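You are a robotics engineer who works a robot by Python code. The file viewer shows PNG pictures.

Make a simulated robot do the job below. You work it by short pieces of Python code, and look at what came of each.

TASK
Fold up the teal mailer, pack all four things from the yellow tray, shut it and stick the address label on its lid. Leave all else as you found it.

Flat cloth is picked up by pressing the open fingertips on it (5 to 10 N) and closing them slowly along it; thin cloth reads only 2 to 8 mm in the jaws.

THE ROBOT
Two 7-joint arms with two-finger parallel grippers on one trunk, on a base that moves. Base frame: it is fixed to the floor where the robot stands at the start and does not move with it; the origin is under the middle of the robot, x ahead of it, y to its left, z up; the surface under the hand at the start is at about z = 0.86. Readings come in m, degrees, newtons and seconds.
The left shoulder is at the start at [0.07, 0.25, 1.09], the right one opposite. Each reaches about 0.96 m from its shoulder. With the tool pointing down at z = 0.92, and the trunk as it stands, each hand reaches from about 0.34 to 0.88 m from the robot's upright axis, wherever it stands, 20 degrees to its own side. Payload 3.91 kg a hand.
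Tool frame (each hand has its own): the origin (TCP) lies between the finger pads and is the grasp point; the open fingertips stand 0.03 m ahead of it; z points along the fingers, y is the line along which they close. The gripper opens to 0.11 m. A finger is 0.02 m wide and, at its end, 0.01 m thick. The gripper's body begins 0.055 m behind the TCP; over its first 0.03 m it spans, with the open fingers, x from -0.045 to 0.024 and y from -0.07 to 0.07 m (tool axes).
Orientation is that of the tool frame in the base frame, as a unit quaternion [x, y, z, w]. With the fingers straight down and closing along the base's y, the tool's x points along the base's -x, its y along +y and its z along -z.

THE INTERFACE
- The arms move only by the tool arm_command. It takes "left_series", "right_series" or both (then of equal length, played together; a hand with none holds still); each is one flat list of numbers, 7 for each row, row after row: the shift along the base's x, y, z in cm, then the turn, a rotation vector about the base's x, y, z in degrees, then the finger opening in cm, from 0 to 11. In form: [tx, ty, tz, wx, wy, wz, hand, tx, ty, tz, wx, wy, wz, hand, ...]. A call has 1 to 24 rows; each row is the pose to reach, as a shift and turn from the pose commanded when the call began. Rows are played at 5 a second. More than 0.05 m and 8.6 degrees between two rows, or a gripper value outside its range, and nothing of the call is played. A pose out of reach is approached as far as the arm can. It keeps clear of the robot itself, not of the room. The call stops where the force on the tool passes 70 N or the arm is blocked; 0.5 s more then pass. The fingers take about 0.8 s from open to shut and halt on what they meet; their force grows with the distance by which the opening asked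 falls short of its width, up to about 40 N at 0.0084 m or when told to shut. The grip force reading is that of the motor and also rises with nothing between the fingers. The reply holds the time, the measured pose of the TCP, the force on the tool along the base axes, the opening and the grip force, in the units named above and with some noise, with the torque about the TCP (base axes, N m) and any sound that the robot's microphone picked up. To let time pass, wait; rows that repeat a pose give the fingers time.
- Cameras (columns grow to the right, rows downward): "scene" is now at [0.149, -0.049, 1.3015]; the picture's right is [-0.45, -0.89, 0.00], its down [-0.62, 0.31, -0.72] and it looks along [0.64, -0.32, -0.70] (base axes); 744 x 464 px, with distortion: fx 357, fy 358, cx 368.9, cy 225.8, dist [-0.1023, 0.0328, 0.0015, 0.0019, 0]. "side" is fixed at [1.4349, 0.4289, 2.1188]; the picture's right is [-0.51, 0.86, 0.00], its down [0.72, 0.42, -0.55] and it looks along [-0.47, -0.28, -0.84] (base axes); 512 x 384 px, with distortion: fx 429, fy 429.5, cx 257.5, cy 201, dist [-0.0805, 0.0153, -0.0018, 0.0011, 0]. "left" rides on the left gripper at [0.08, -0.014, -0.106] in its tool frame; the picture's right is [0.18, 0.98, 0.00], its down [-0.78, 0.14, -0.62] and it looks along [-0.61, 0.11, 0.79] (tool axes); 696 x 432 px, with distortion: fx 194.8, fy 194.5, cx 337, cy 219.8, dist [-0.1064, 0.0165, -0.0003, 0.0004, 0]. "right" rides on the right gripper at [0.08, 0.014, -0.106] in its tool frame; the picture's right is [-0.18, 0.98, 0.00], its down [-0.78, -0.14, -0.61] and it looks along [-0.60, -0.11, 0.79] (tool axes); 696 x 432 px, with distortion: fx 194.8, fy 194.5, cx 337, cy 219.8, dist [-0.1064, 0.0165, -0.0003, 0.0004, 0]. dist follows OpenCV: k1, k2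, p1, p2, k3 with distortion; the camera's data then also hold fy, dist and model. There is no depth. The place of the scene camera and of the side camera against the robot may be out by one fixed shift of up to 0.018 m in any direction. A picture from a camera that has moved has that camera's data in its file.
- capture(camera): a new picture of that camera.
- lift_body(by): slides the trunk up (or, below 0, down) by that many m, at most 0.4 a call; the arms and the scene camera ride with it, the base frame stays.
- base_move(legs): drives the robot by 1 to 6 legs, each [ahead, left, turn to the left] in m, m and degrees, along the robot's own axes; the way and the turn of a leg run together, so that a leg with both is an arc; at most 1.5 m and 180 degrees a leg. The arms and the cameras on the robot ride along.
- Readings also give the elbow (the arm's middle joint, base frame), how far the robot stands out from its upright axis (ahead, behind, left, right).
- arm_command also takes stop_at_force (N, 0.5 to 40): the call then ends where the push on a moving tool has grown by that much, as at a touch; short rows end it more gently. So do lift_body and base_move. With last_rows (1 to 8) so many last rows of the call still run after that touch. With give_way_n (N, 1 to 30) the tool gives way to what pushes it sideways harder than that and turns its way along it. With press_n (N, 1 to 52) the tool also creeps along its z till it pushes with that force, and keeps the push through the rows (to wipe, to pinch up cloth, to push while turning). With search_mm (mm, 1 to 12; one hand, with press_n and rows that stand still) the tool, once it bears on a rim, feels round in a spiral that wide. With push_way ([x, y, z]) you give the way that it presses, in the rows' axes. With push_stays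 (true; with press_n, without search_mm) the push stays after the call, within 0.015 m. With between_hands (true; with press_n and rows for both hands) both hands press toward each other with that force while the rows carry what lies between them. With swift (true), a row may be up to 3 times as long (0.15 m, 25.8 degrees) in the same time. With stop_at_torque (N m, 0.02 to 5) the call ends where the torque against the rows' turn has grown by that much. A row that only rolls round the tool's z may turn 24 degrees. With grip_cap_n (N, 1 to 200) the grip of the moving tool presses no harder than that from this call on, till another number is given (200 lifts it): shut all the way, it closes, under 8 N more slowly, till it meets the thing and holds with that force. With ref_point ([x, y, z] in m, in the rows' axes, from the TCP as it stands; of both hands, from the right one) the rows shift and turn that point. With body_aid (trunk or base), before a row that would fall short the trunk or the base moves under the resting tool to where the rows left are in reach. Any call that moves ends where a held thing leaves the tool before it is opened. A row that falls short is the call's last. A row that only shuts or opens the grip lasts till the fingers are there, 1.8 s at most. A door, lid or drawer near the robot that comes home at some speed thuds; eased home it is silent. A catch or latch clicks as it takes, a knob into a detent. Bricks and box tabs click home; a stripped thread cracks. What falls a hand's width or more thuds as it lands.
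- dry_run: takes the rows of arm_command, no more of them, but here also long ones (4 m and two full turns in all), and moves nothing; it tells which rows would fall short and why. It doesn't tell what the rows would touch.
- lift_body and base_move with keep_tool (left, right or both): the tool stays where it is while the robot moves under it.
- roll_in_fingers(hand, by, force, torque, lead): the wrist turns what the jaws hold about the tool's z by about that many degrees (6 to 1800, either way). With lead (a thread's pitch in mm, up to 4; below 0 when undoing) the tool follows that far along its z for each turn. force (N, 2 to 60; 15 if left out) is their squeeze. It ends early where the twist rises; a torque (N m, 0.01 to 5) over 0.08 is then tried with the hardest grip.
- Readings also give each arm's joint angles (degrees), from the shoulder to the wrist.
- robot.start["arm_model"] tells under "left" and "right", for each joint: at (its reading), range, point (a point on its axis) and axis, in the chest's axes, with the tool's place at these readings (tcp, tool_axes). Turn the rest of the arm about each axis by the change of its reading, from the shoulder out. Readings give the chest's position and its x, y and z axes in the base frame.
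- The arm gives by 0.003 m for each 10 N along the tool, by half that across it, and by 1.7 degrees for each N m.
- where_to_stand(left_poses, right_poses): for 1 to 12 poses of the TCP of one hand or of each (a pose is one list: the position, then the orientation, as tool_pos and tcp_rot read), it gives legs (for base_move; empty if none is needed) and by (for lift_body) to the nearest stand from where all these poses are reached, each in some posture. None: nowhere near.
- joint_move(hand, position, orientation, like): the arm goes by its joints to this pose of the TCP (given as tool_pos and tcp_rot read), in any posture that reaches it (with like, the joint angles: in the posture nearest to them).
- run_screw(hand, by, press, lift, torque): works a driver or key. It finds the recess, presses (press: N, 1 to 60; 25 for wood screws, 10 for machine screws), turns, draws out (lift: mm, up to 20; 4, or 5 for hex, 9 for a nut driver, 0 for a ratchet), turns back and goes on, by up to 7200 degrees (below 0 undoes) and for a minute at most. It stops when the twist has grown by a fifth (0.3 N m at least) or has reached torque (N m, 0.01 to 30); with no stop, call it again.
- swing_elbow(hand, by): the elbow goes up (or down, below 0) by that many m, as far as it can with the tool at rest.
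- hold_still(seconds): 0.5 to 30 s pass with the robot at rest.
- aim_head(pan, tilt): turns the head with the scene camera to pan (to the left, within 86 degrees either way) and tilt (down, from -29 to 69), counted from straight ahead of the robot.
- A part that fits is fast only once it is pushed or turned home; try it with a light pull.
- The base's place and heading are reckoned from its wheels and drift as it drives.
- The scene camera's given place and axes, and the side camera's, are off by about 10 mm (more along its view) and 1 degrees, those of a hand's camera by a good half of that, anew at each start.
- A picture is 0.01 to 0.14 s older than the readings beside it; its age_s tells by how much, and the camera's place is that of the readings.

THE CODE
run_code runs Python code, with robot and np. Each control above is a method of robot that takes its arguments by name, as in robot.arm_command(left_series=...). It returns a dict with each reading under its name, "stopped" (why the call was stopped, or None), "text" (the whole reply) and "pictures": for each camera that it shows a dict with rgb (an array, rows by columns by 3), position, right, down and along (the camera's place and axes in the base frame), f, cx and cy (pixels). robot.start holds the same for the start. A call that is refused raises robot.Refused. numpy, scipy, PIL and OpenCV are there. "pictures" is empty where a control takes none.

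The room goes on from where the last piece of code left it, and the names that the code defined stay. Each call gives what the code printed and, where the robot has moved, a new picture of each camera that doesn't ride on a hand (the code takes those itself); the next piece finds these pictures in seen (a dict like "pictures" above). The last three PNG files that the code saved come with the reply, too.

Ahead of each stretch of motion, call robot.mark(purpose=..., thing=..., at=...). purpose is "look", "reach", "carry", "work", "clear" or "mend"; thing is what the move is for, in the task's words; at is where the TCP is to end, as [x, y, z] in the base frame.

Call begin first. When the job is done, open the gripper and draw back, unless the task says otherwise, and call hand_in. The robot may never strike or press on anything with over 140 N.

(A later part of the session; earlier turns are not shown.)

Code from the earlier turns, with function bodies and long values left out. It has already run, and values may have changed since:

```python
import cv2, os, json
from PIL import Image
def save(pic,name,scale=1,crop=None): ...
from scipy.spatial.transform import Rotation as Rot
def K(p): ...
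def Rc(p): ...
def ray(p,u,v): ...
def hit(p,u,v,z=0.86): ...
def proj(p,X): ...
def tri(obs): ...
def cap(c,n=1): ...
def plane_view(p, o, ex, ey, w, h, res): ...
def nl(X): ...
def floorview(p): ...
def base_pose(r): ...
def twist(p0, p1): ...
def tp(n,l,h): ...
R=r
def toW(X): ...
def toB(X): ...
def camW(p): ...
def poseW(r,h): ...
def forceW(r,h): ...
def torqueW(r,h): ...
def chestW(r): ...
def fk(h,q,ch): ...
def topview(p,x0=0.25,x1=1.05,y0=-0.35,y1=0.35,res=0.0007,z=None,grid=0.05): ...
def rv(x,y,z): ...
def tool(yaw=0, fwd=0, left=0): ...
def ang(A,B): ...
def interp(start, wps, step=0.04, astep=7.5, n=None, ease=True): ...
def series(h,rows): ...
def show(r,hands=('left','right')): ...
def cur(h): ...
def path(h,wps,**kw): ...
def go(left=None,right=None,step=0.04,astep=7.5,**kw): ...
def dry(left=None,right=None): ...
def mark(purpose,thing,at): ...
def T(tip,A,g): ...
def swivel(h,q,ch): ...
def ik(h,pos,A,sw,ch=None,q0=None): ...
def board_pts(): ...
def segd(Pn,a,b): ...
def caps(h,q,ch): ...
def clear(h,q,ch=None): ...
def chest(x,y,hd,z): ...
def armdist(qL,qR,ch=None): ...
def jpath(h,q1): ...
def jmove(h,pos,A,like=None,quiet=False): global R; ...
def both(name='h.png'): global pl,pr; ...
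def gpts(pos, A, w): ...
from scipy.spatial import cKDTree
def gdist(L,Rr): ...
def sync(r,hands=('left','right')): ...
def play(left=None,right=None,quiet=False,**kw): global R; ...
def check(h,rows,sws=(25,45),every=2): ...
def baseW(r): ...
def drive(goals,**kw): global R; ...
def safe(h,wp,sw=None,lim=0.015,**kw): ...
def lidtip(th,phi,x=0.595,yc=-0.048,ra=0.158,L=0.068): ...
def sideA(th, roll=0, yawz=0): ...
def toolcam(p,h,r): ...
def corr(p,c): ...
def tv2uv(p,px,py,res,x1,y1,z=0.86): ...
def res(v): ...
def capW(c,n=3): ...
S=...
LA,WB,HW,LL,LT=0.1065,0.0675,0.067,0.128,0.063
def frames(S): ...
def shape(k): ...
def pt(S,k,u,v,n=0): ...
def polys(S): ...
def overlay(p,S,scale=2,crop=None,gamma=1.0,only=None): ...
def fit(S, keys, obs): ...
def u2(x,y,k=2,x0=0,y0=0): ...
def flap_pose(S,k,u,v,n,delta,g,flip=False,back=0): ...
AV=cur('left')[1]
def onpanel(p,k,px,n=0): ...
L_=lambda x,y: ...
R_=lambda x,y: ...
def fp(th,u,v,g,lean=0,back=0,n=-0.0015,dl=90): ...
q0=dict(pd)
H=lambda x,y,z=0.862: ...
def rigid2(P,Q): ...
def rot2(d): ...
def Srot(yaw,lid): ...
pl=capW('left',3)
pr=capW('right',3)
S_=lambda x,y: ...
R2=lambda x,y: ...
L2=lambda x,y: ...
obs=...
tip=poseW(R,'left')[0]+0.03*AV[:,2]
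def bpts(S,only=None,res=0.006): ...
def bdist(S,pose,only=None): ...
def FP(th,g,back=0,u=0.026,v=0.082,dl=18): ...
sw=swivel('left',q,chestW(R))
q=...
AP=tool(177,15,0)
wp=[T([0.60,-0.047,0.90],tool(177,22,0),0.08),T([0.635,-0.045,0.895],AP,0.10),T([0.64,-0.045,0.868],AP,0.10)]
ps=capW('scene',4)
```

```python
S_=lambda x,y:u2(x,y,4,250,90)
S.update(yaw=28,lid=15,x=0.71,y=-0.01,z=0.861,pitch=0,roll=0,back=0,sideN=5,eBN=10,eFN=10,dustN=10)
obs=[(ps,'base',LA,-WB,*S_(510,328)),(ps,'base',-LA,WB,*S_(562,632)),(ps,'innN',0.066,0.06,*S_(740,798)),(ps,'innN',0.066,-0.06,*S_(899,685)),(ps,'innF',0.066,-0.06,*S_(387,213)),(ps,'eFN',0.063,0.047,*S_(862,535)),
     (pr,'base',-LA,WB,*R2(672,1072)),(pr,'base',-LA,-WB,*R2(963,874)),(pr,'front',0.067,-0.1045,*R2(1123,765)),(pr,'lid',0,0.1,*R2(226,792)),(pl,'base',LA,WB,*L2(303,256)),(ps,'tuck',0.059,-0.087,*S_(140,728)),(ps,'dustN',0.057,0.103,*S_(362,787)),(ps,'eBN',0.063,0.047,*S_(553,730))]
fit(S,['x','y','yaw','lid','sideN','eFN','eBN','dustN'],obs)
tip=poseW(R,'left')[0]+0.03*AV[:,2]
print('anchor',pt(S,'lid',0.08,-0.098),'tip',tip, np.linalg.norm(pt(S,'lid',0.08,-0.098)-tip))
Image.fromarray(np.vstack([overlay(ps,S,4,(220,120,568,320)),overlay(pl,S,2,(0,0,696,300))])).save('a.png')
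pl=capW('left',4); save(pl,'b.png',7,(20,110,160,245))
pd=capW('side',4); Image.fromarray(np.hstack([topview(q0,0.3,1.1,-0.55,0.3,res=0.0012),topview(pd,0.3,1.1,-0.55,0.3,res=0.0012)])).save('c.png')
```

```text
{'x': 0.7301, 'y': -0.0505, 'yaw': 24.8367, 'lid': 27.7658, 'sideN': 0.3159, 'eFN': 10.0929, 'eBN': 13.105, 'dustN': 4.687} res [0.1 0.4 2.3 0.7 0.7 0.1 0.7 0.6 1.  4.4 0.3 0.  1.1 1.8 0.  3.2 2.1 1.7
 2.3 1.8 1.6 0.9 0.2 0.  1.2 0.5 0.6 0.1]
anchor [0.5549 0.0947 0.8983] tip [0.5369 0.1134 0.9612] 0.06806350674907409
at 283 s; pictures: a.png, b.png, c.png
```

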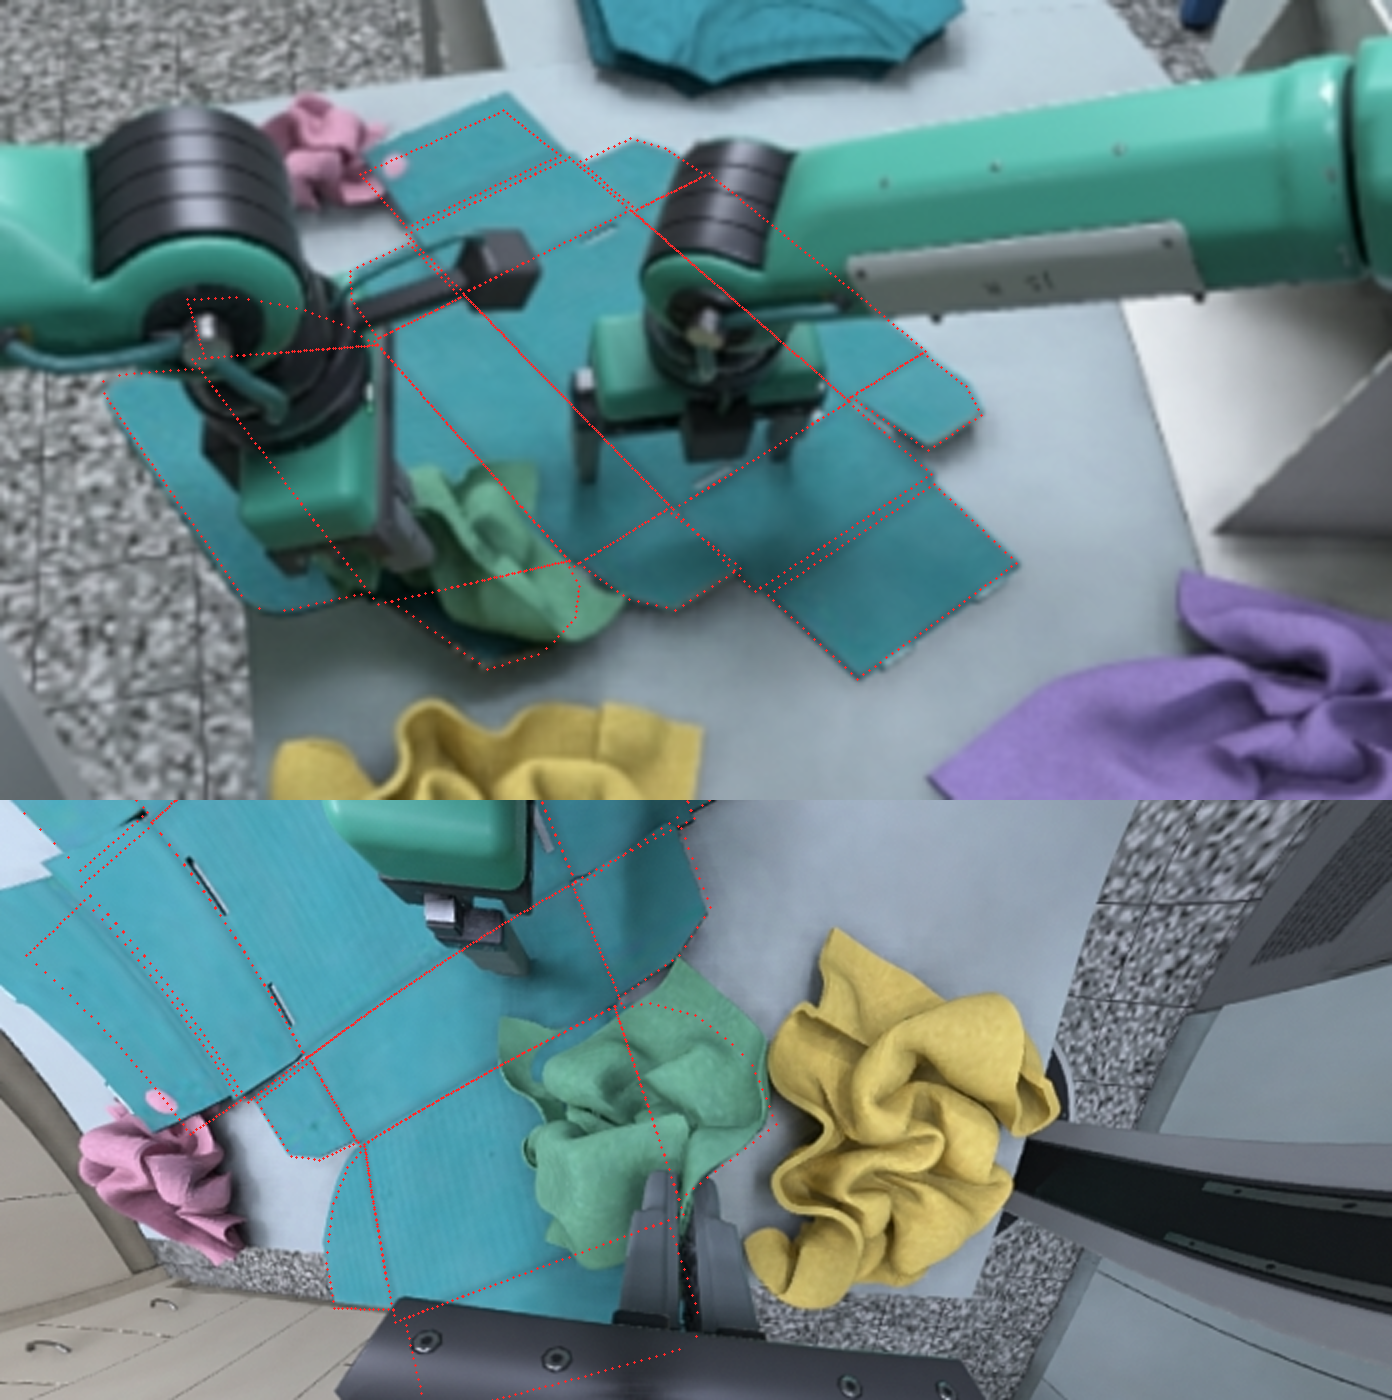

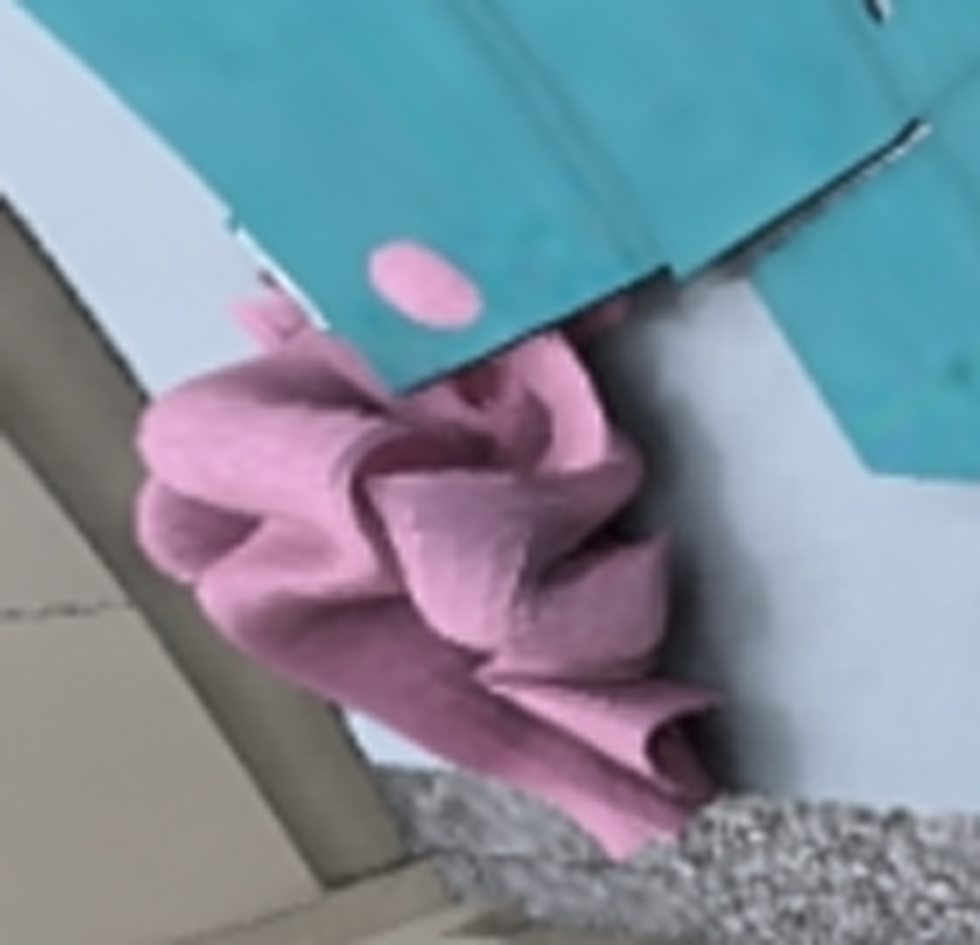

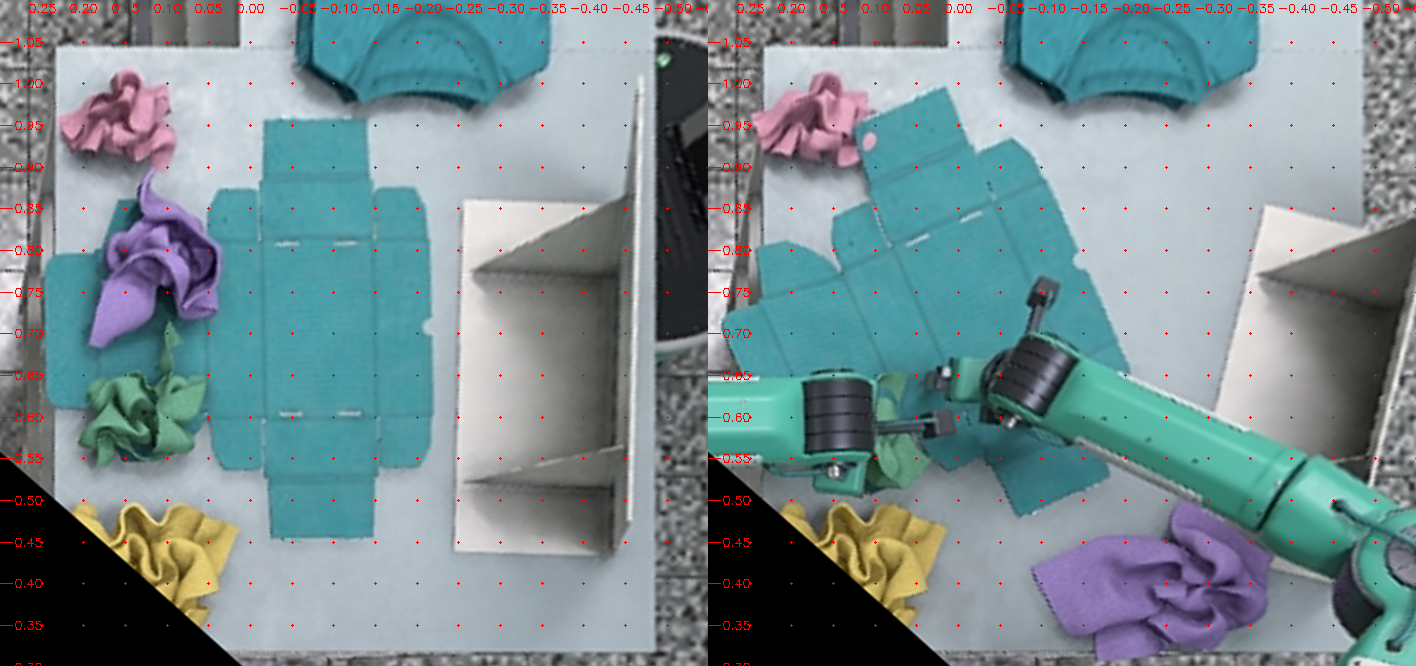

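```python
def moved(S,c,d,shift=(0,0)):
    Q=dict(S); p=np.array(c[:2])+rot2(d)@(np.array([S['x'],S['y']])-c[:2])+shift; Q.update(x=p[0],y=p[1],yaw=S['yaw']+d); return Q
ctr=np.array([0.639,-0.047]); S1=moved(S,ctr,-27,(0,-0.02)); print(S1['x'],S1['y'],'anchor',pt(S1,'lid',0.08,-0.098))
def FP(S,th,lid,g,back=0,u=0.028,v=0.082,dl=18,flip=True):
    Q=dict(S); Q['dustN']=th; Q['lid']=lid
    return flap_pose(Q,'dustN',u,v,-0.0015,dl,g,flip=flip,back=back),Q
RP=T([0.639,-0.067,0.866],tool(150,13,7),0.1)
for flip in (True,False):
  q=np.array(R['left_joint angles']); sw=swivel('left',q,chestW(R))
  for th,lid,g,b in ((5,28,0.035,0.06),(5,28,0.035,0),(5,50,0,0),(-10,70,0,0),(-50,75,0,0),(-90,75,0,0)):
    w,Q=FP(S1,th,lid,g,b,flip=flip); q,e=ik('left',w[0],w[1],sw,q0=q)
    print(th,lid,w[0].round(3),w[1][:,2].round(2),w[1][:,0].round(2),'minz',gpts(*w)[:,2].min().round(3),'gd',gdist(w,RP),q.round(0),round(e,3),clear('left',q)[1],bdist(Q,w,['lid','tuck'])[0],'flap z',bpts(Q,['dustN'])[:,2].min().round(3))
```

```text
0.7185981524984414 -0.11144315754353792 anchor [0.6284 0.0974 0.8983]
5 28 [0.574 0.175 0.943] [ 0.28 -0.84 -0.47] [0.96 0.28 0.07] minz 0.898 gd 0.132 [ 50.  54. -83. 106. -98.  11.  61.] 0.0 0.149 0.042 flap z 0.862
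5 28 [0.59  0.125 0.914] [ 0.28 -0.84 -0.47] [0.96 0.28 0.07] minz 0.87 gd 0.084 [  54.   46.  -89.   99. -108.    8.   73.] 0.0 0.177 0.024 flap z 0.862
5 50 [0.589 0.098 0.947] [ 0.29 -0.6  -0.75] [0.96 0.23 0.18] minz 0.912 gd 0.068 [  66.   40.  -94.  104. -129.   37.   98.] 0.0 0.185 0.018 flap z 0.863
-10 70 [0.589 0.073 0.962] [ 0.29 -0.39 -0.88] [ 0.93 -0.08  0.35] minz 0.927 gd 0.041 [  73.   32.  -96.  102. -126.   55.   83.] 0.0 0.18 0.018 flap z 0.863
-50 75 [0.603 0.085 0.96 ] [ 0.18 -0.48 -0.86] [ 0.59 -0.65  0.49] minz 0.926 gd 0.052 [  71.   35.  -94.   99. -113.   48.   30.] 0.0 0.166 0.018 flap z 0.863
-90 75 [0.628 0.091 0.958] [-0.02 -0.54 -0.84] [-0.03 -0.84  0.54] minz 0.927 gd 0.064 [ 71.  34. -92.  88. -87.  48. -33.] 0.0 0.133 0.018 flap z 0.863
5 28 [0.574 0.175 0.943] [ 0.28 -0.84 -0.47] [-0.96 -0.28 -0.07] minz 0.898 gd 0.132 [  50.   54.  -83.  106.  -98.   11. -119.] 0.0 0.172 0.042 flap z 0.862
5 28 [0.59  0.125 0.914] [ 0.28 -0.84 -0.47] [-0.96 -0.28 -0.07] minz 0.87 gd 0.084 [  54.   46.  -89.   99. -108.    8. -107.] 0.0 0.177 0.021 flap z 0.862
5 50 [0.589 0.098 0.947] [ 0.29 -0.6  -0.75] [-0.96 -0.23 -0.18] minz 0.912 gd 0.068 [  66.   40.  -94.  104. -129.   37.  -82.] 0.0 0.185 0.018 flap z 0.863
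-10 70 [0.589 0.073 0.962] [ 0.29 -0.39 -0.88] [-0.93  0.08 -0.35] minz 0.927 gd 0.036 [  73.   32.  -96.  102. -126.   55.  -97.] 0.0 0.18 0.018 flap z 0.863
-50 75 [0.603 0.085 0.96 ] [ 0.18 -0.48 -0.86] [-0.59  0.65 -0.49] minz 0.926 gd 0.052 [  71.   35.  -94.   99. -113.   48. -150.] 0.0 0.166 0.018 flap z 0.863
-90 75 [0.628 0.091 0.958] [-0.02 -0.54 -0.84] [ 0.03  0.84 -0.54] minz 0.927 gd 0.064 [ 105.   18. -147.   97.  -97.    3. -172.] 3.067 0.16 0.012 flap z 0.863
at 283 s; pictures: none, as the robot has not moved
```

```python
d1=pt(S,'lid',0.085,-0.05,0.04); print(d1)
pre,_=FP(S1,5,28,0.035,0.07)
wp=[T(d1,AV,0)]
safe('left',wp); print(gdist(wp[0],cur('right')),bdist(S,wp[0],['tuck']))
mark('clear','green cloth',wp[0][0])
go(left=wp,step=0.025,quiet=True)
play(left=[T(d1,AV,0.035)]*2,quiet=True)
up=T(d1+[-0.01,0.03,0.07],AV,0.035)
go(left=[up],quiet=True)
mark('mend','teal mailer',[0.63,-0.067,0.895])
p,A_,g=cur('right'); tip=p+0.03*A_[:,2]
rows=[T(tip+np.array([0,-0.02,0])*f,rv(0,0,-27*f)@A_,g) for f in (0,0,0.1,0.25,0.4,0.55,0.7,0.85,0.95,1,1)]
safe('right',[rows[-1]])
r=play(right=rows,press_n=14,push_way=[0,0,-1],push_stays=True)
ps=capW('scene',4); both('a.png'); save(ps,'b.png',4,(250,90,540,340))
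```

```text
[0.6045 0.1019 0.936 ]
safe left clear 0.158 ik trouble False q [  74.   33.  -93.   96. -106.   63.  -21.]
0.036 (0.041, array([0.576, 0.151, 0.921]))
safe right clear 0.043 ik trouble False q [  82.   15. -116.   76. -108.   59.   89.]
t 289.6 stopped: None
  right tcp [ 0.6326 -0.0595  0.8945] tip [ 0.6394 -0.0632  0.8655] z [ 0.23 -0.12 -0.97] F [ 3.3  2.8 12.8] T [-0.15  0.07  0.33] w 0.0995 gf 0.0 
     elbow [ 0.37 -0.28  1.25] [82.8, 16.6, -114.7, 78.7, -109.0, 60.9, 89.4]
  >> right joints allow a turn about the tool's z of: [90.0, -260.0]
at 290 s; pictures: scene, side, a.png, b.png
```

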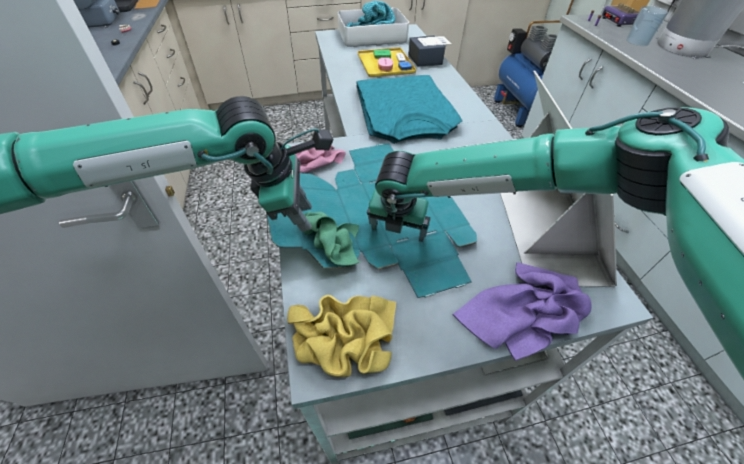

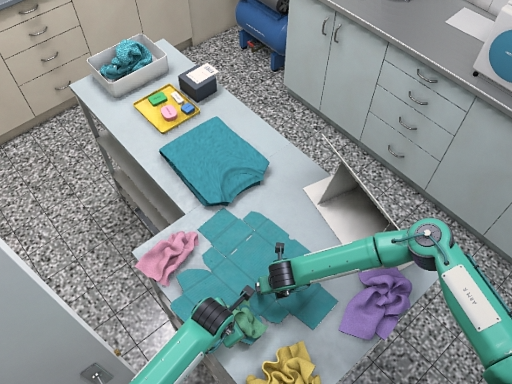

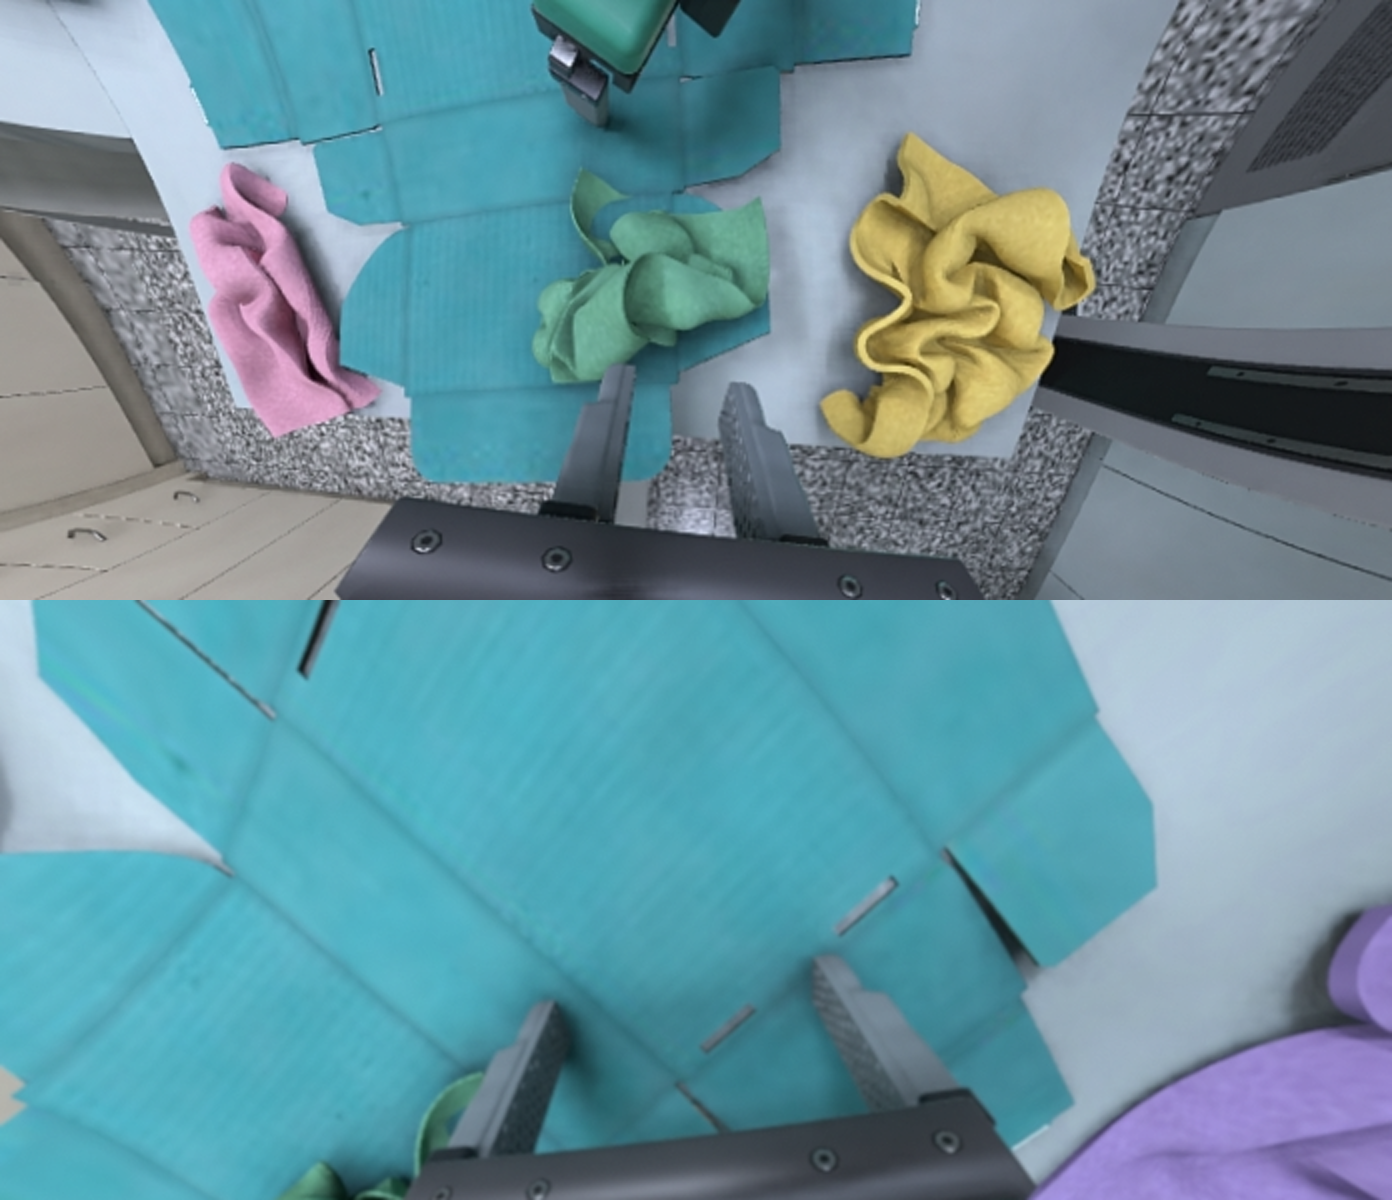

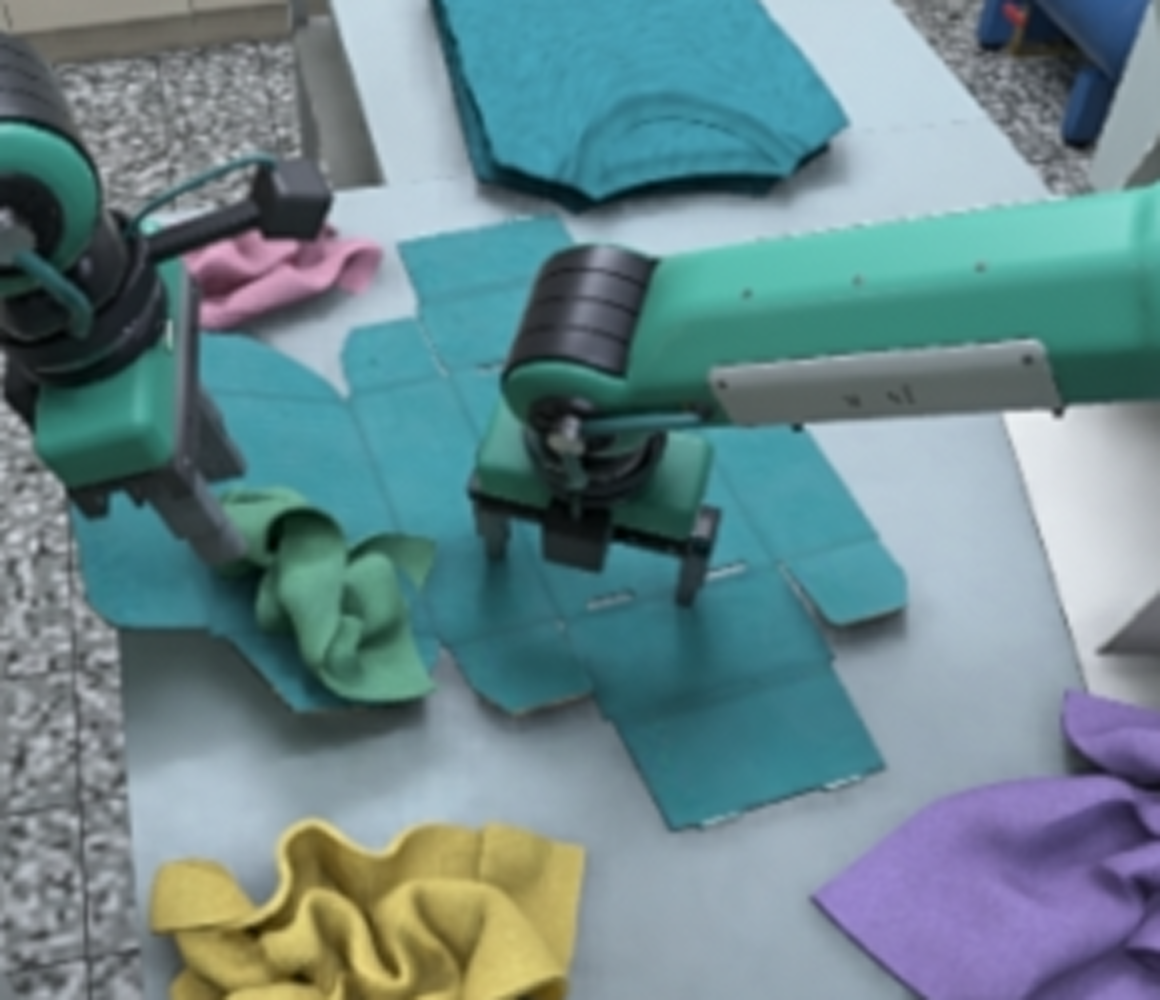

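```python
S.update(S1); S['yaw']=3
obs=[(ps,'base',-LA,WB,*S_(563,625)),(ps,'innN',0.066,0.06,*S_(672,829)),(ps,'innN',0.066,-0.06,*S_(885,768)),(ps,'lid',0,0.1,*S_(349,399)),(ps,'lid',0.128,-0.1,*S_(213,634)),(ps,'dustN',0.057,0.103,*S_(298,711)),
     (pr,'base',-LA,WB,*R2(679,1083)),(pr,'base',-LA,-WB,*R2(945,850)),(pr,'base',LA,WB,*R2(274,716)),(pr,'lid',0,0.1,*R2(232,875)),(pl,'lid',0.128,0.1,*L2(404,396)),(pl,'lid',0.128,-0.1,*L2(679,381)),(pl,'dustN',0.057,0.103,*L2(770,333)),(pl,'lid',0,-0.1,*L2(685,191))]
fit(S,['x','y','yaw','lid','dustN'],obs)
pre,_=FP(S,S['dustN'],S['lid'],0.03,0.065,u=0.032,v=0.085,dl=20)
c=cur('left'); mid=T([0.565,0.19,0.985],Rot.from_rotvec(Rot.from_matrix(pre[1]@c[1].T).as_rotvec()*0.6).as_matrix()@c[1],0.03)
wp=[mid,pre]; rows=path('left',wp)
print([bdist(S,w)[0] for w in rows],[round(gpts(*w)[:,2].min(),3) for w in rows]); safe('left',wp)
print(pre[0])
```

```text
{'x': 0.7237, 'y': -0.0932, 'yaw': 6.2821, 'lid': 21.9195, 'dustN': 13.535} res [1.1 1.6 0.2 0.3 0.5 1.2 0.5 0.1 1.1 1.8 0.4 0.1 0.9 0.1 1.8 1.9 0.1 0.4
 0.5 2.3 0.4 0.6 2.6 0.  2.5 0.7 3.7 0.4]
[0.089, 0.083, 0.076, 0.068, 0.061, 0.055, 0.049, 0.046, 0.044, 0.044, 0.043, 0.038, 0.035, 0.033, 0.035, 0.042, 0.047, 0.047, 0.044] [np.float64(0.998), np.float64(0.997), np.float64(0.994), np.float64(0.989), np.float64(0.985), np.float64(0.98), np.float64(0.976), np.float64(0.972), np.float64(0.968), np.float64(0.965), np.float64(0.961), np.float64(0.954), np.float64(0.945), np.float64(0.936), np.float64(0.927), np.float64(0.919), np.float64(0.911), np.float64(0.902), np.float64(0.897)]
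safe left clear 0.138 ik trouble False q [  35.   56.  -72.  116. -164.   15.  132.]
[0.5298 0.1783 0.9387]
at 290 s; pictures: none, as the robot has not moved
```

```python
r=play(right=[cur('right')]*3,press_n=32,push_way=[0,0,-1],push_stays=True,quiet=True)
A42=FP(S,8,42,0.03,u=0.032,v=0.085,dl=14)[0][1]
o,Uf,Vf,Nf=frames(S)['dustN']
tin=o+0.032*Uf+0.086*Vf-0.0015*Nf-0.004*Nf
pre=T(tin+0.035*Vf+0.012*Uf-0.03*A42[:,2],A42,0.034); ins=T(tin,A42,0.034)
mid=T([0.565,0.18,0.985],Rot.from_rotvec(Rot.from_matrix(pre[1]@c[1].T).as_rotvec()*0.65).as_matrix()@c[1],0.034)
wp=[mid,pre]; rows=path('left',wp)
print([bdist(S,w)[0] for w in rows],gpts(*ins)[:,2].min()); safe('left',wp+[ins])
mark('reach','teal mailer dust flap',ins[0])
r=go(left=wp,astep=8.3)
both('a.png'); Image.fromarray(overlay(pl,S,3,(150,0,600,330))).save('b.png')
```

```text
[0.089, 0.084, 0.077, 0.07, 0.063, 0.057, 0.052, 0.049, 0.047, 0.046, 0.044, 0.038, 0.035, 0.036, 0.042, 0.047, 0.042] 0.8701293221933158
safe left clear 0.153 ik trouble False q [  60.   46.  -94.  108. -143.   29.  116.]
t 295.1 stopped: None
  left tcp [0.5347 0.1747 0.9511] tip [0.5442 0.1545 0.931 ] z [ 0.32 -0.67 -0.67] F [-0.7  0.4  0.7] T [0.01 0.01 0.02] w 0.0347 gf 0.1 
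     elbow [0.36 0.65 1.14] [44.6, 54.2, -73.9, 118.2, -134.8, 36.2, 101.1]
  >> left joints allow a turn about the tool's z of: [320.0, -130.0]
at 295 s; pictures: scene, side, a.png, b.png
```

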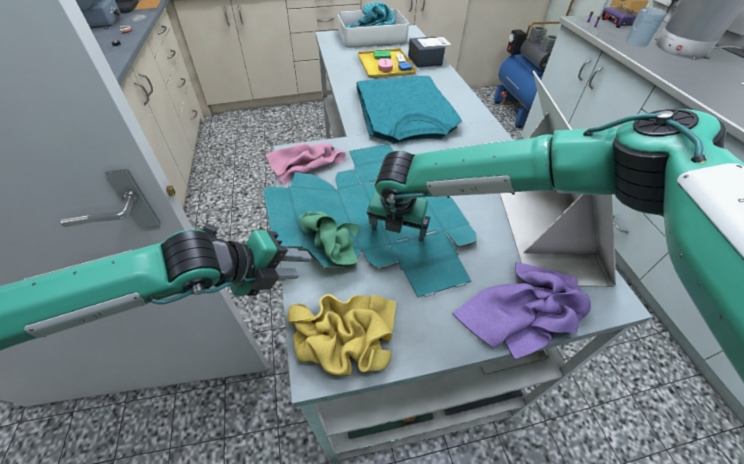

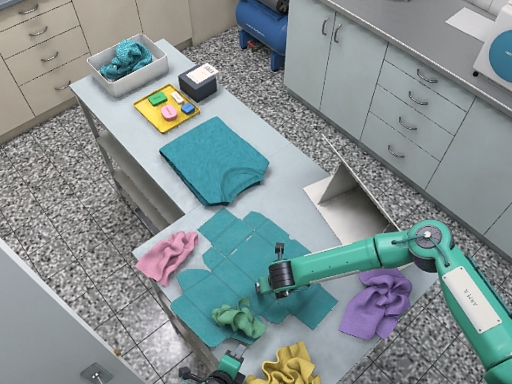

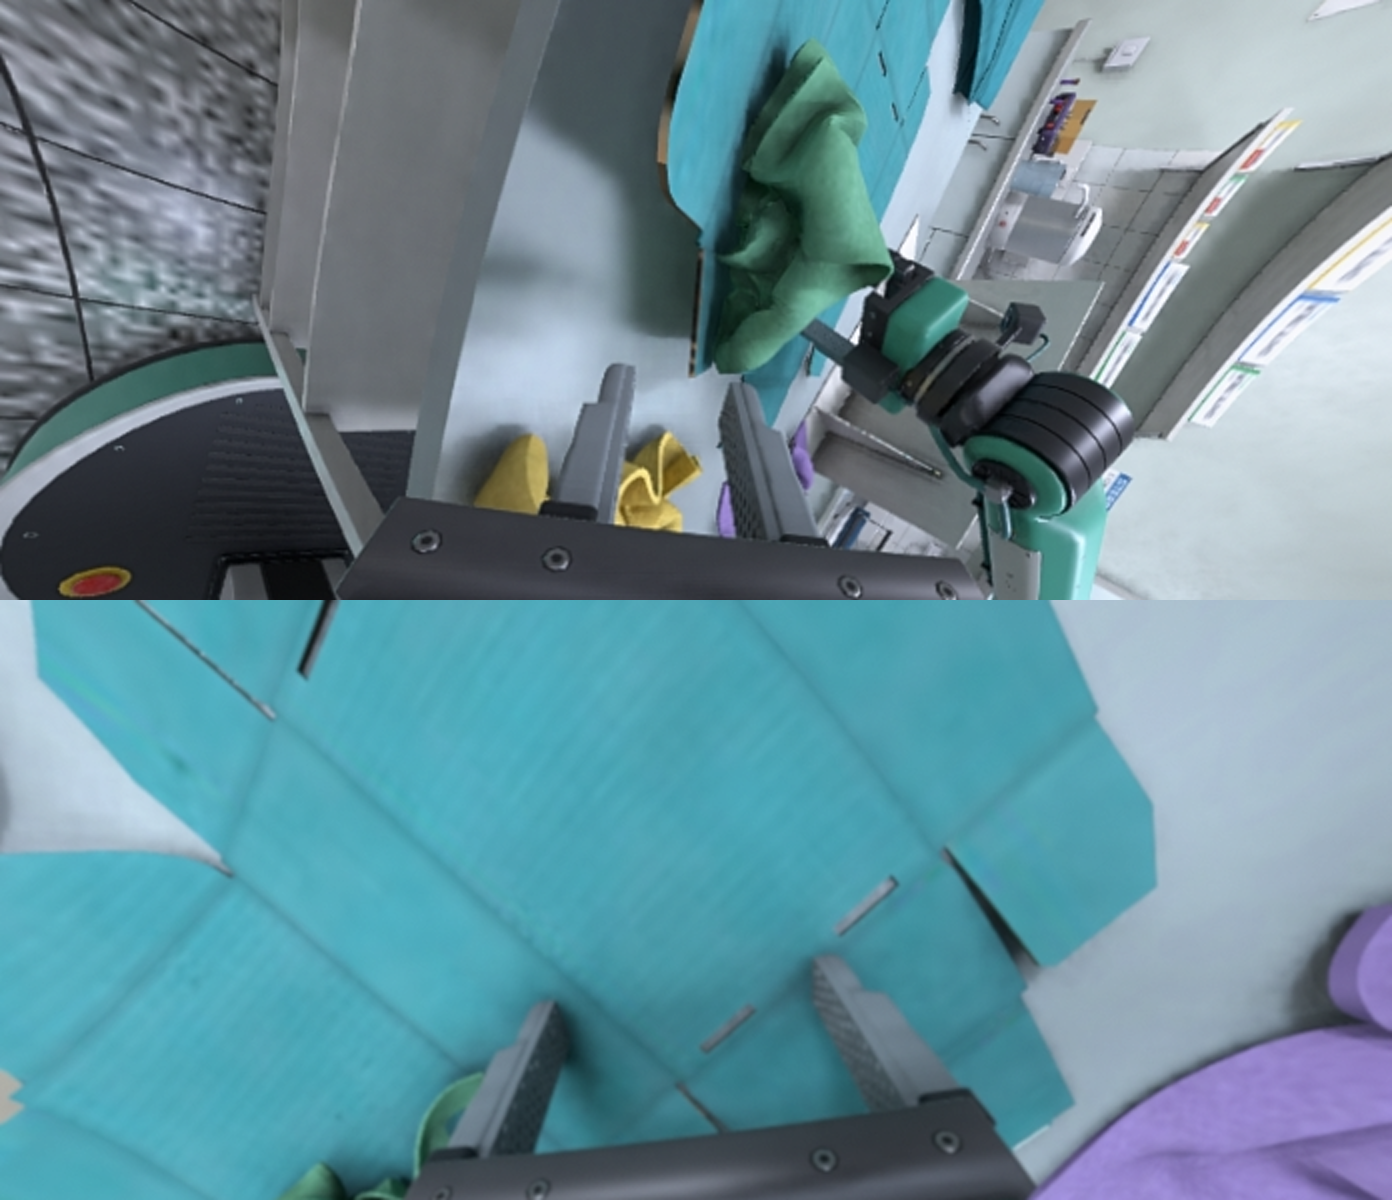

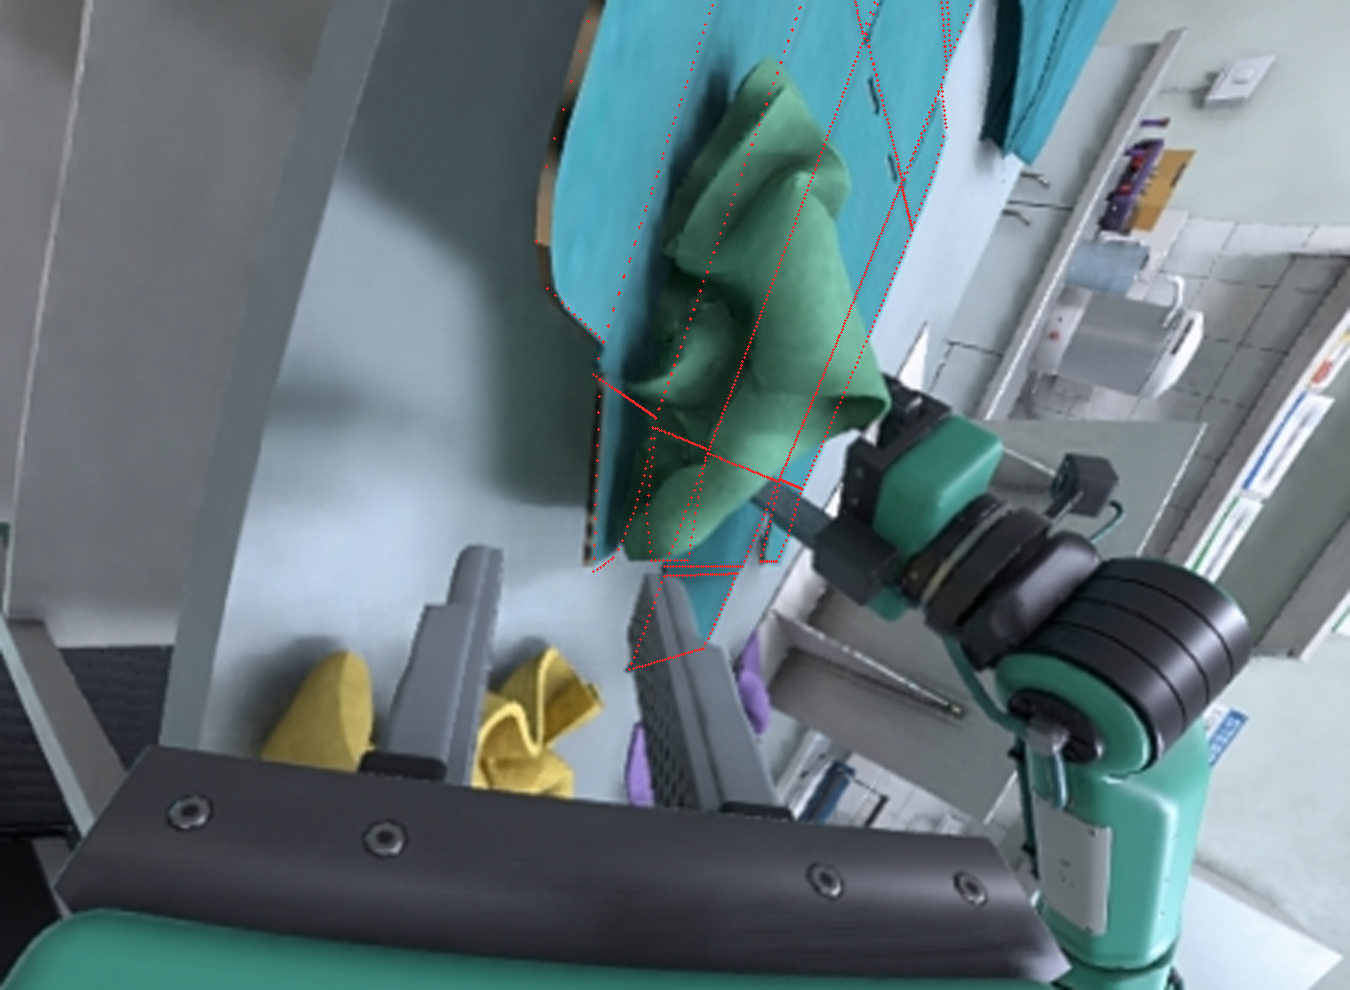

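```python
fk_=dict(u=0.032,v=0.085,dl=14)
mark('reach','teal mailer dust flap',ins[0])
go(left=[ins],step=0.025,quiet=True)
wp=[FP(S,8,l,g,**fk_)[0] for l,g in ((42,0.022),(53,0.016),(64,0.012),(75,0.008))]
safe('left',wp); print([gdist(w,cur('right')) for w in wp])
mark('work','teal mailer lid',wp[-1][0])
r=go(left=wp,step=0.02,astep=6)
r=play(left=[FP(S,8,75,0,**fk_)[0]]*2)
S['lid']=75; S['dustN']=8
both('a.png'); Image.fromarray(overlay(pl,S,3,(150,0,600,330))).save('b.png')
```

```text
safe left clear 0.186 ik trouble False q [  66.   24.  -84.  101. -127.   79.  104.]
[0.048, 0.029, 0.003, 0.0]
t 298.5 stopped: None
  left tcp [0.5681 0.0507 0.9737] tip [0.576  0.0451 0.9453] z [ 0.26 -0.19 -0.95] F [-0.6  2.3 -1.1] T [ 0.   -0.01  0.05] w 0.0092 gf 1.1 
     elbow [0.48 0.45 1.15] [64.4, 24.3, -81.9, 101.1, -128.2, 79.8, 103.9]
  >> left joints allow a turn about the tool's z of: [300.0, -100.0]
t 299.3 stopped: None
  left tcp [0.5684 0.048  0.9727] tip [0.5762 0.0422 0.9443] z [ 0.26 -0.19 -0.95] F [-2.6  1.8 -0.1] T [-0.06  0.03 -0.01] w 0.002 gf 40.1 
     elbow [0.48 0.45 1.15] [64.4, 24.3, -81.8, 101.1, -128.2, 79.7, 103.9]
  >> left joints allow a turn about the tool's z of: [300.0, -100.0]
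at 300 s; pictures: scene, side, a.png, b.png
```

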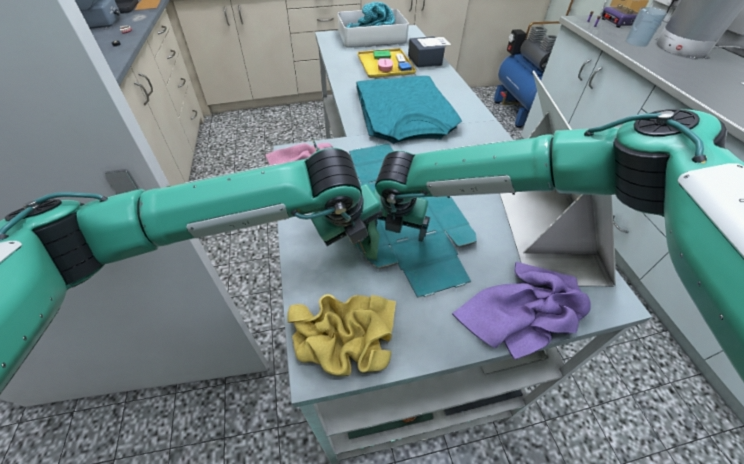

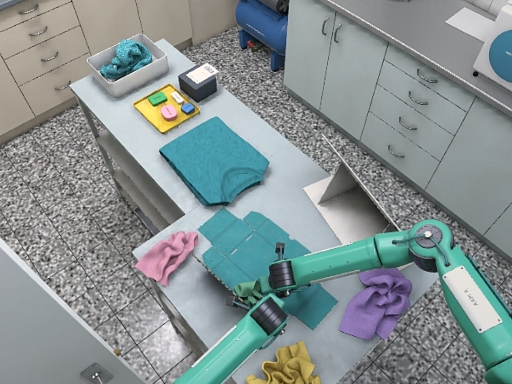

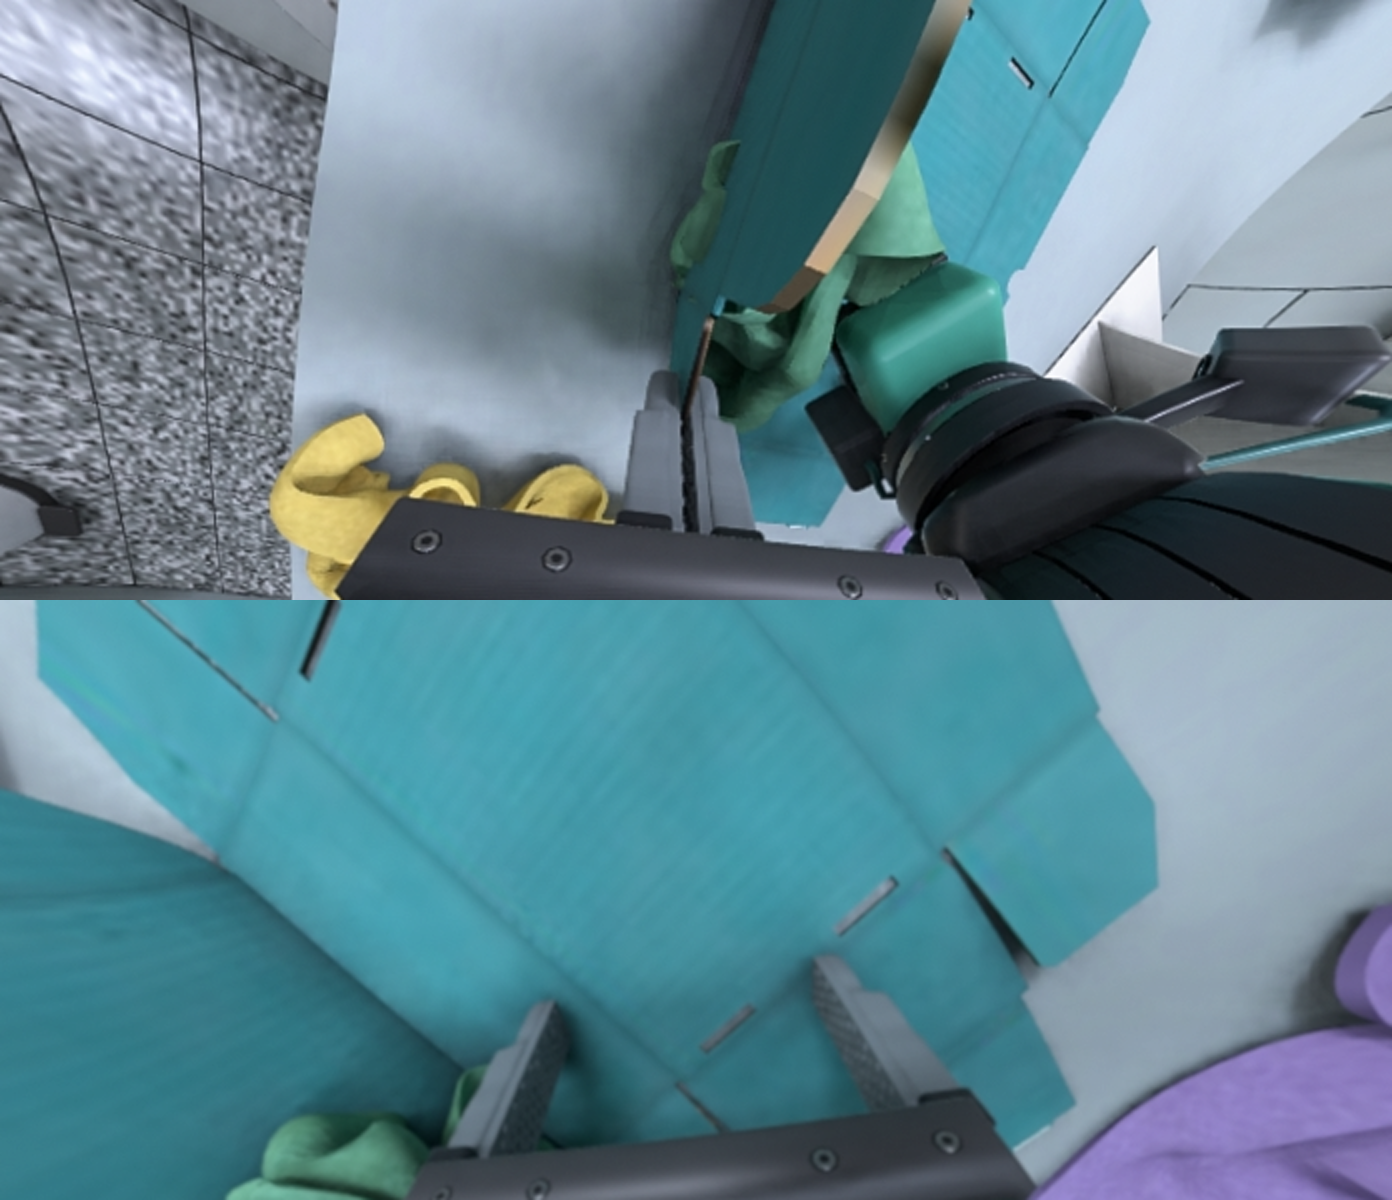

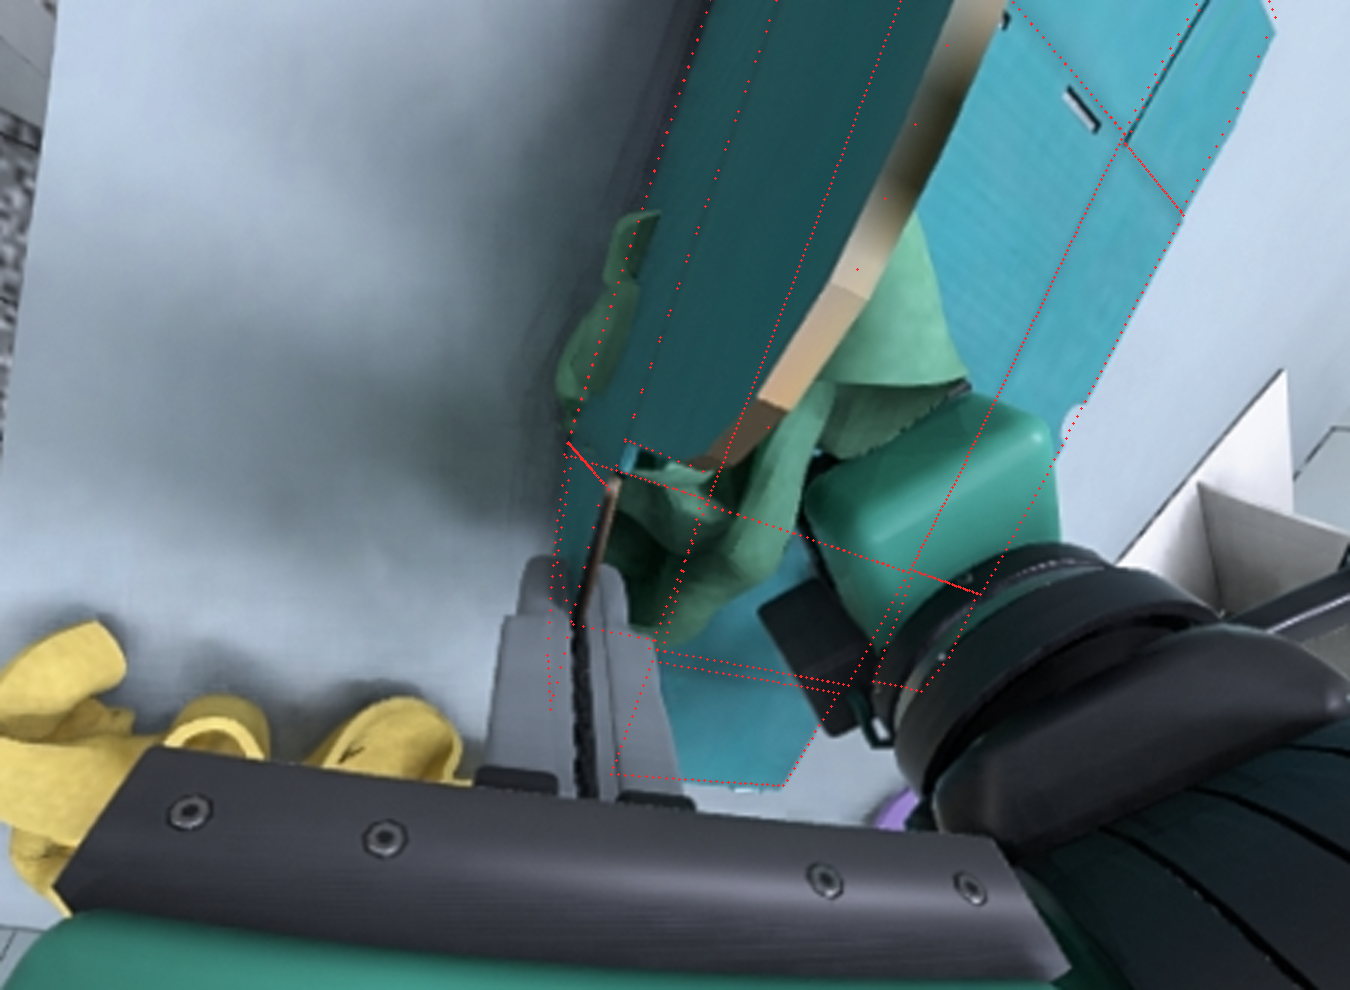

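```python
pl=capW('left',8)
im=overlay(pl,None,9,(315,55,425,195),gamma=0.65)
Image.fromarray(im).save('a.png')
for th,lid in ((8,75),(-10,73),(-30,72),(-50,72),(-70,72),(-90,72)):
    w,Q=FP(S,th,lid,0,**fk_); print(th,gdist(w,cur('right')),bdist(Q,w,['lid','tuck'])[0],bpts(Q,['dustN'])[:,2].min().round(3))
print([ (u,((proj(pl,pt(S,'lid',u,-0.1,-0.003))[0]-[315,55]+0.5)*9).round()) for u in (0,0.04,0.08,0.12)])
```

```text
8 0.0 0.022 0.863
-10 0.003 0.022 0.863
-30 0.008 0.022 0.863
-50 0.033 0.022 0.863
-70 0.037 0.022 0.863
-90 0.035 0.021 0.863
[(0, array([197., 826.])), (0.04, array([213., 848.])), (0.08, array([238., 883.])), (0.12, array([280., 941.]))]
at 302 s; pictures: a.png
```

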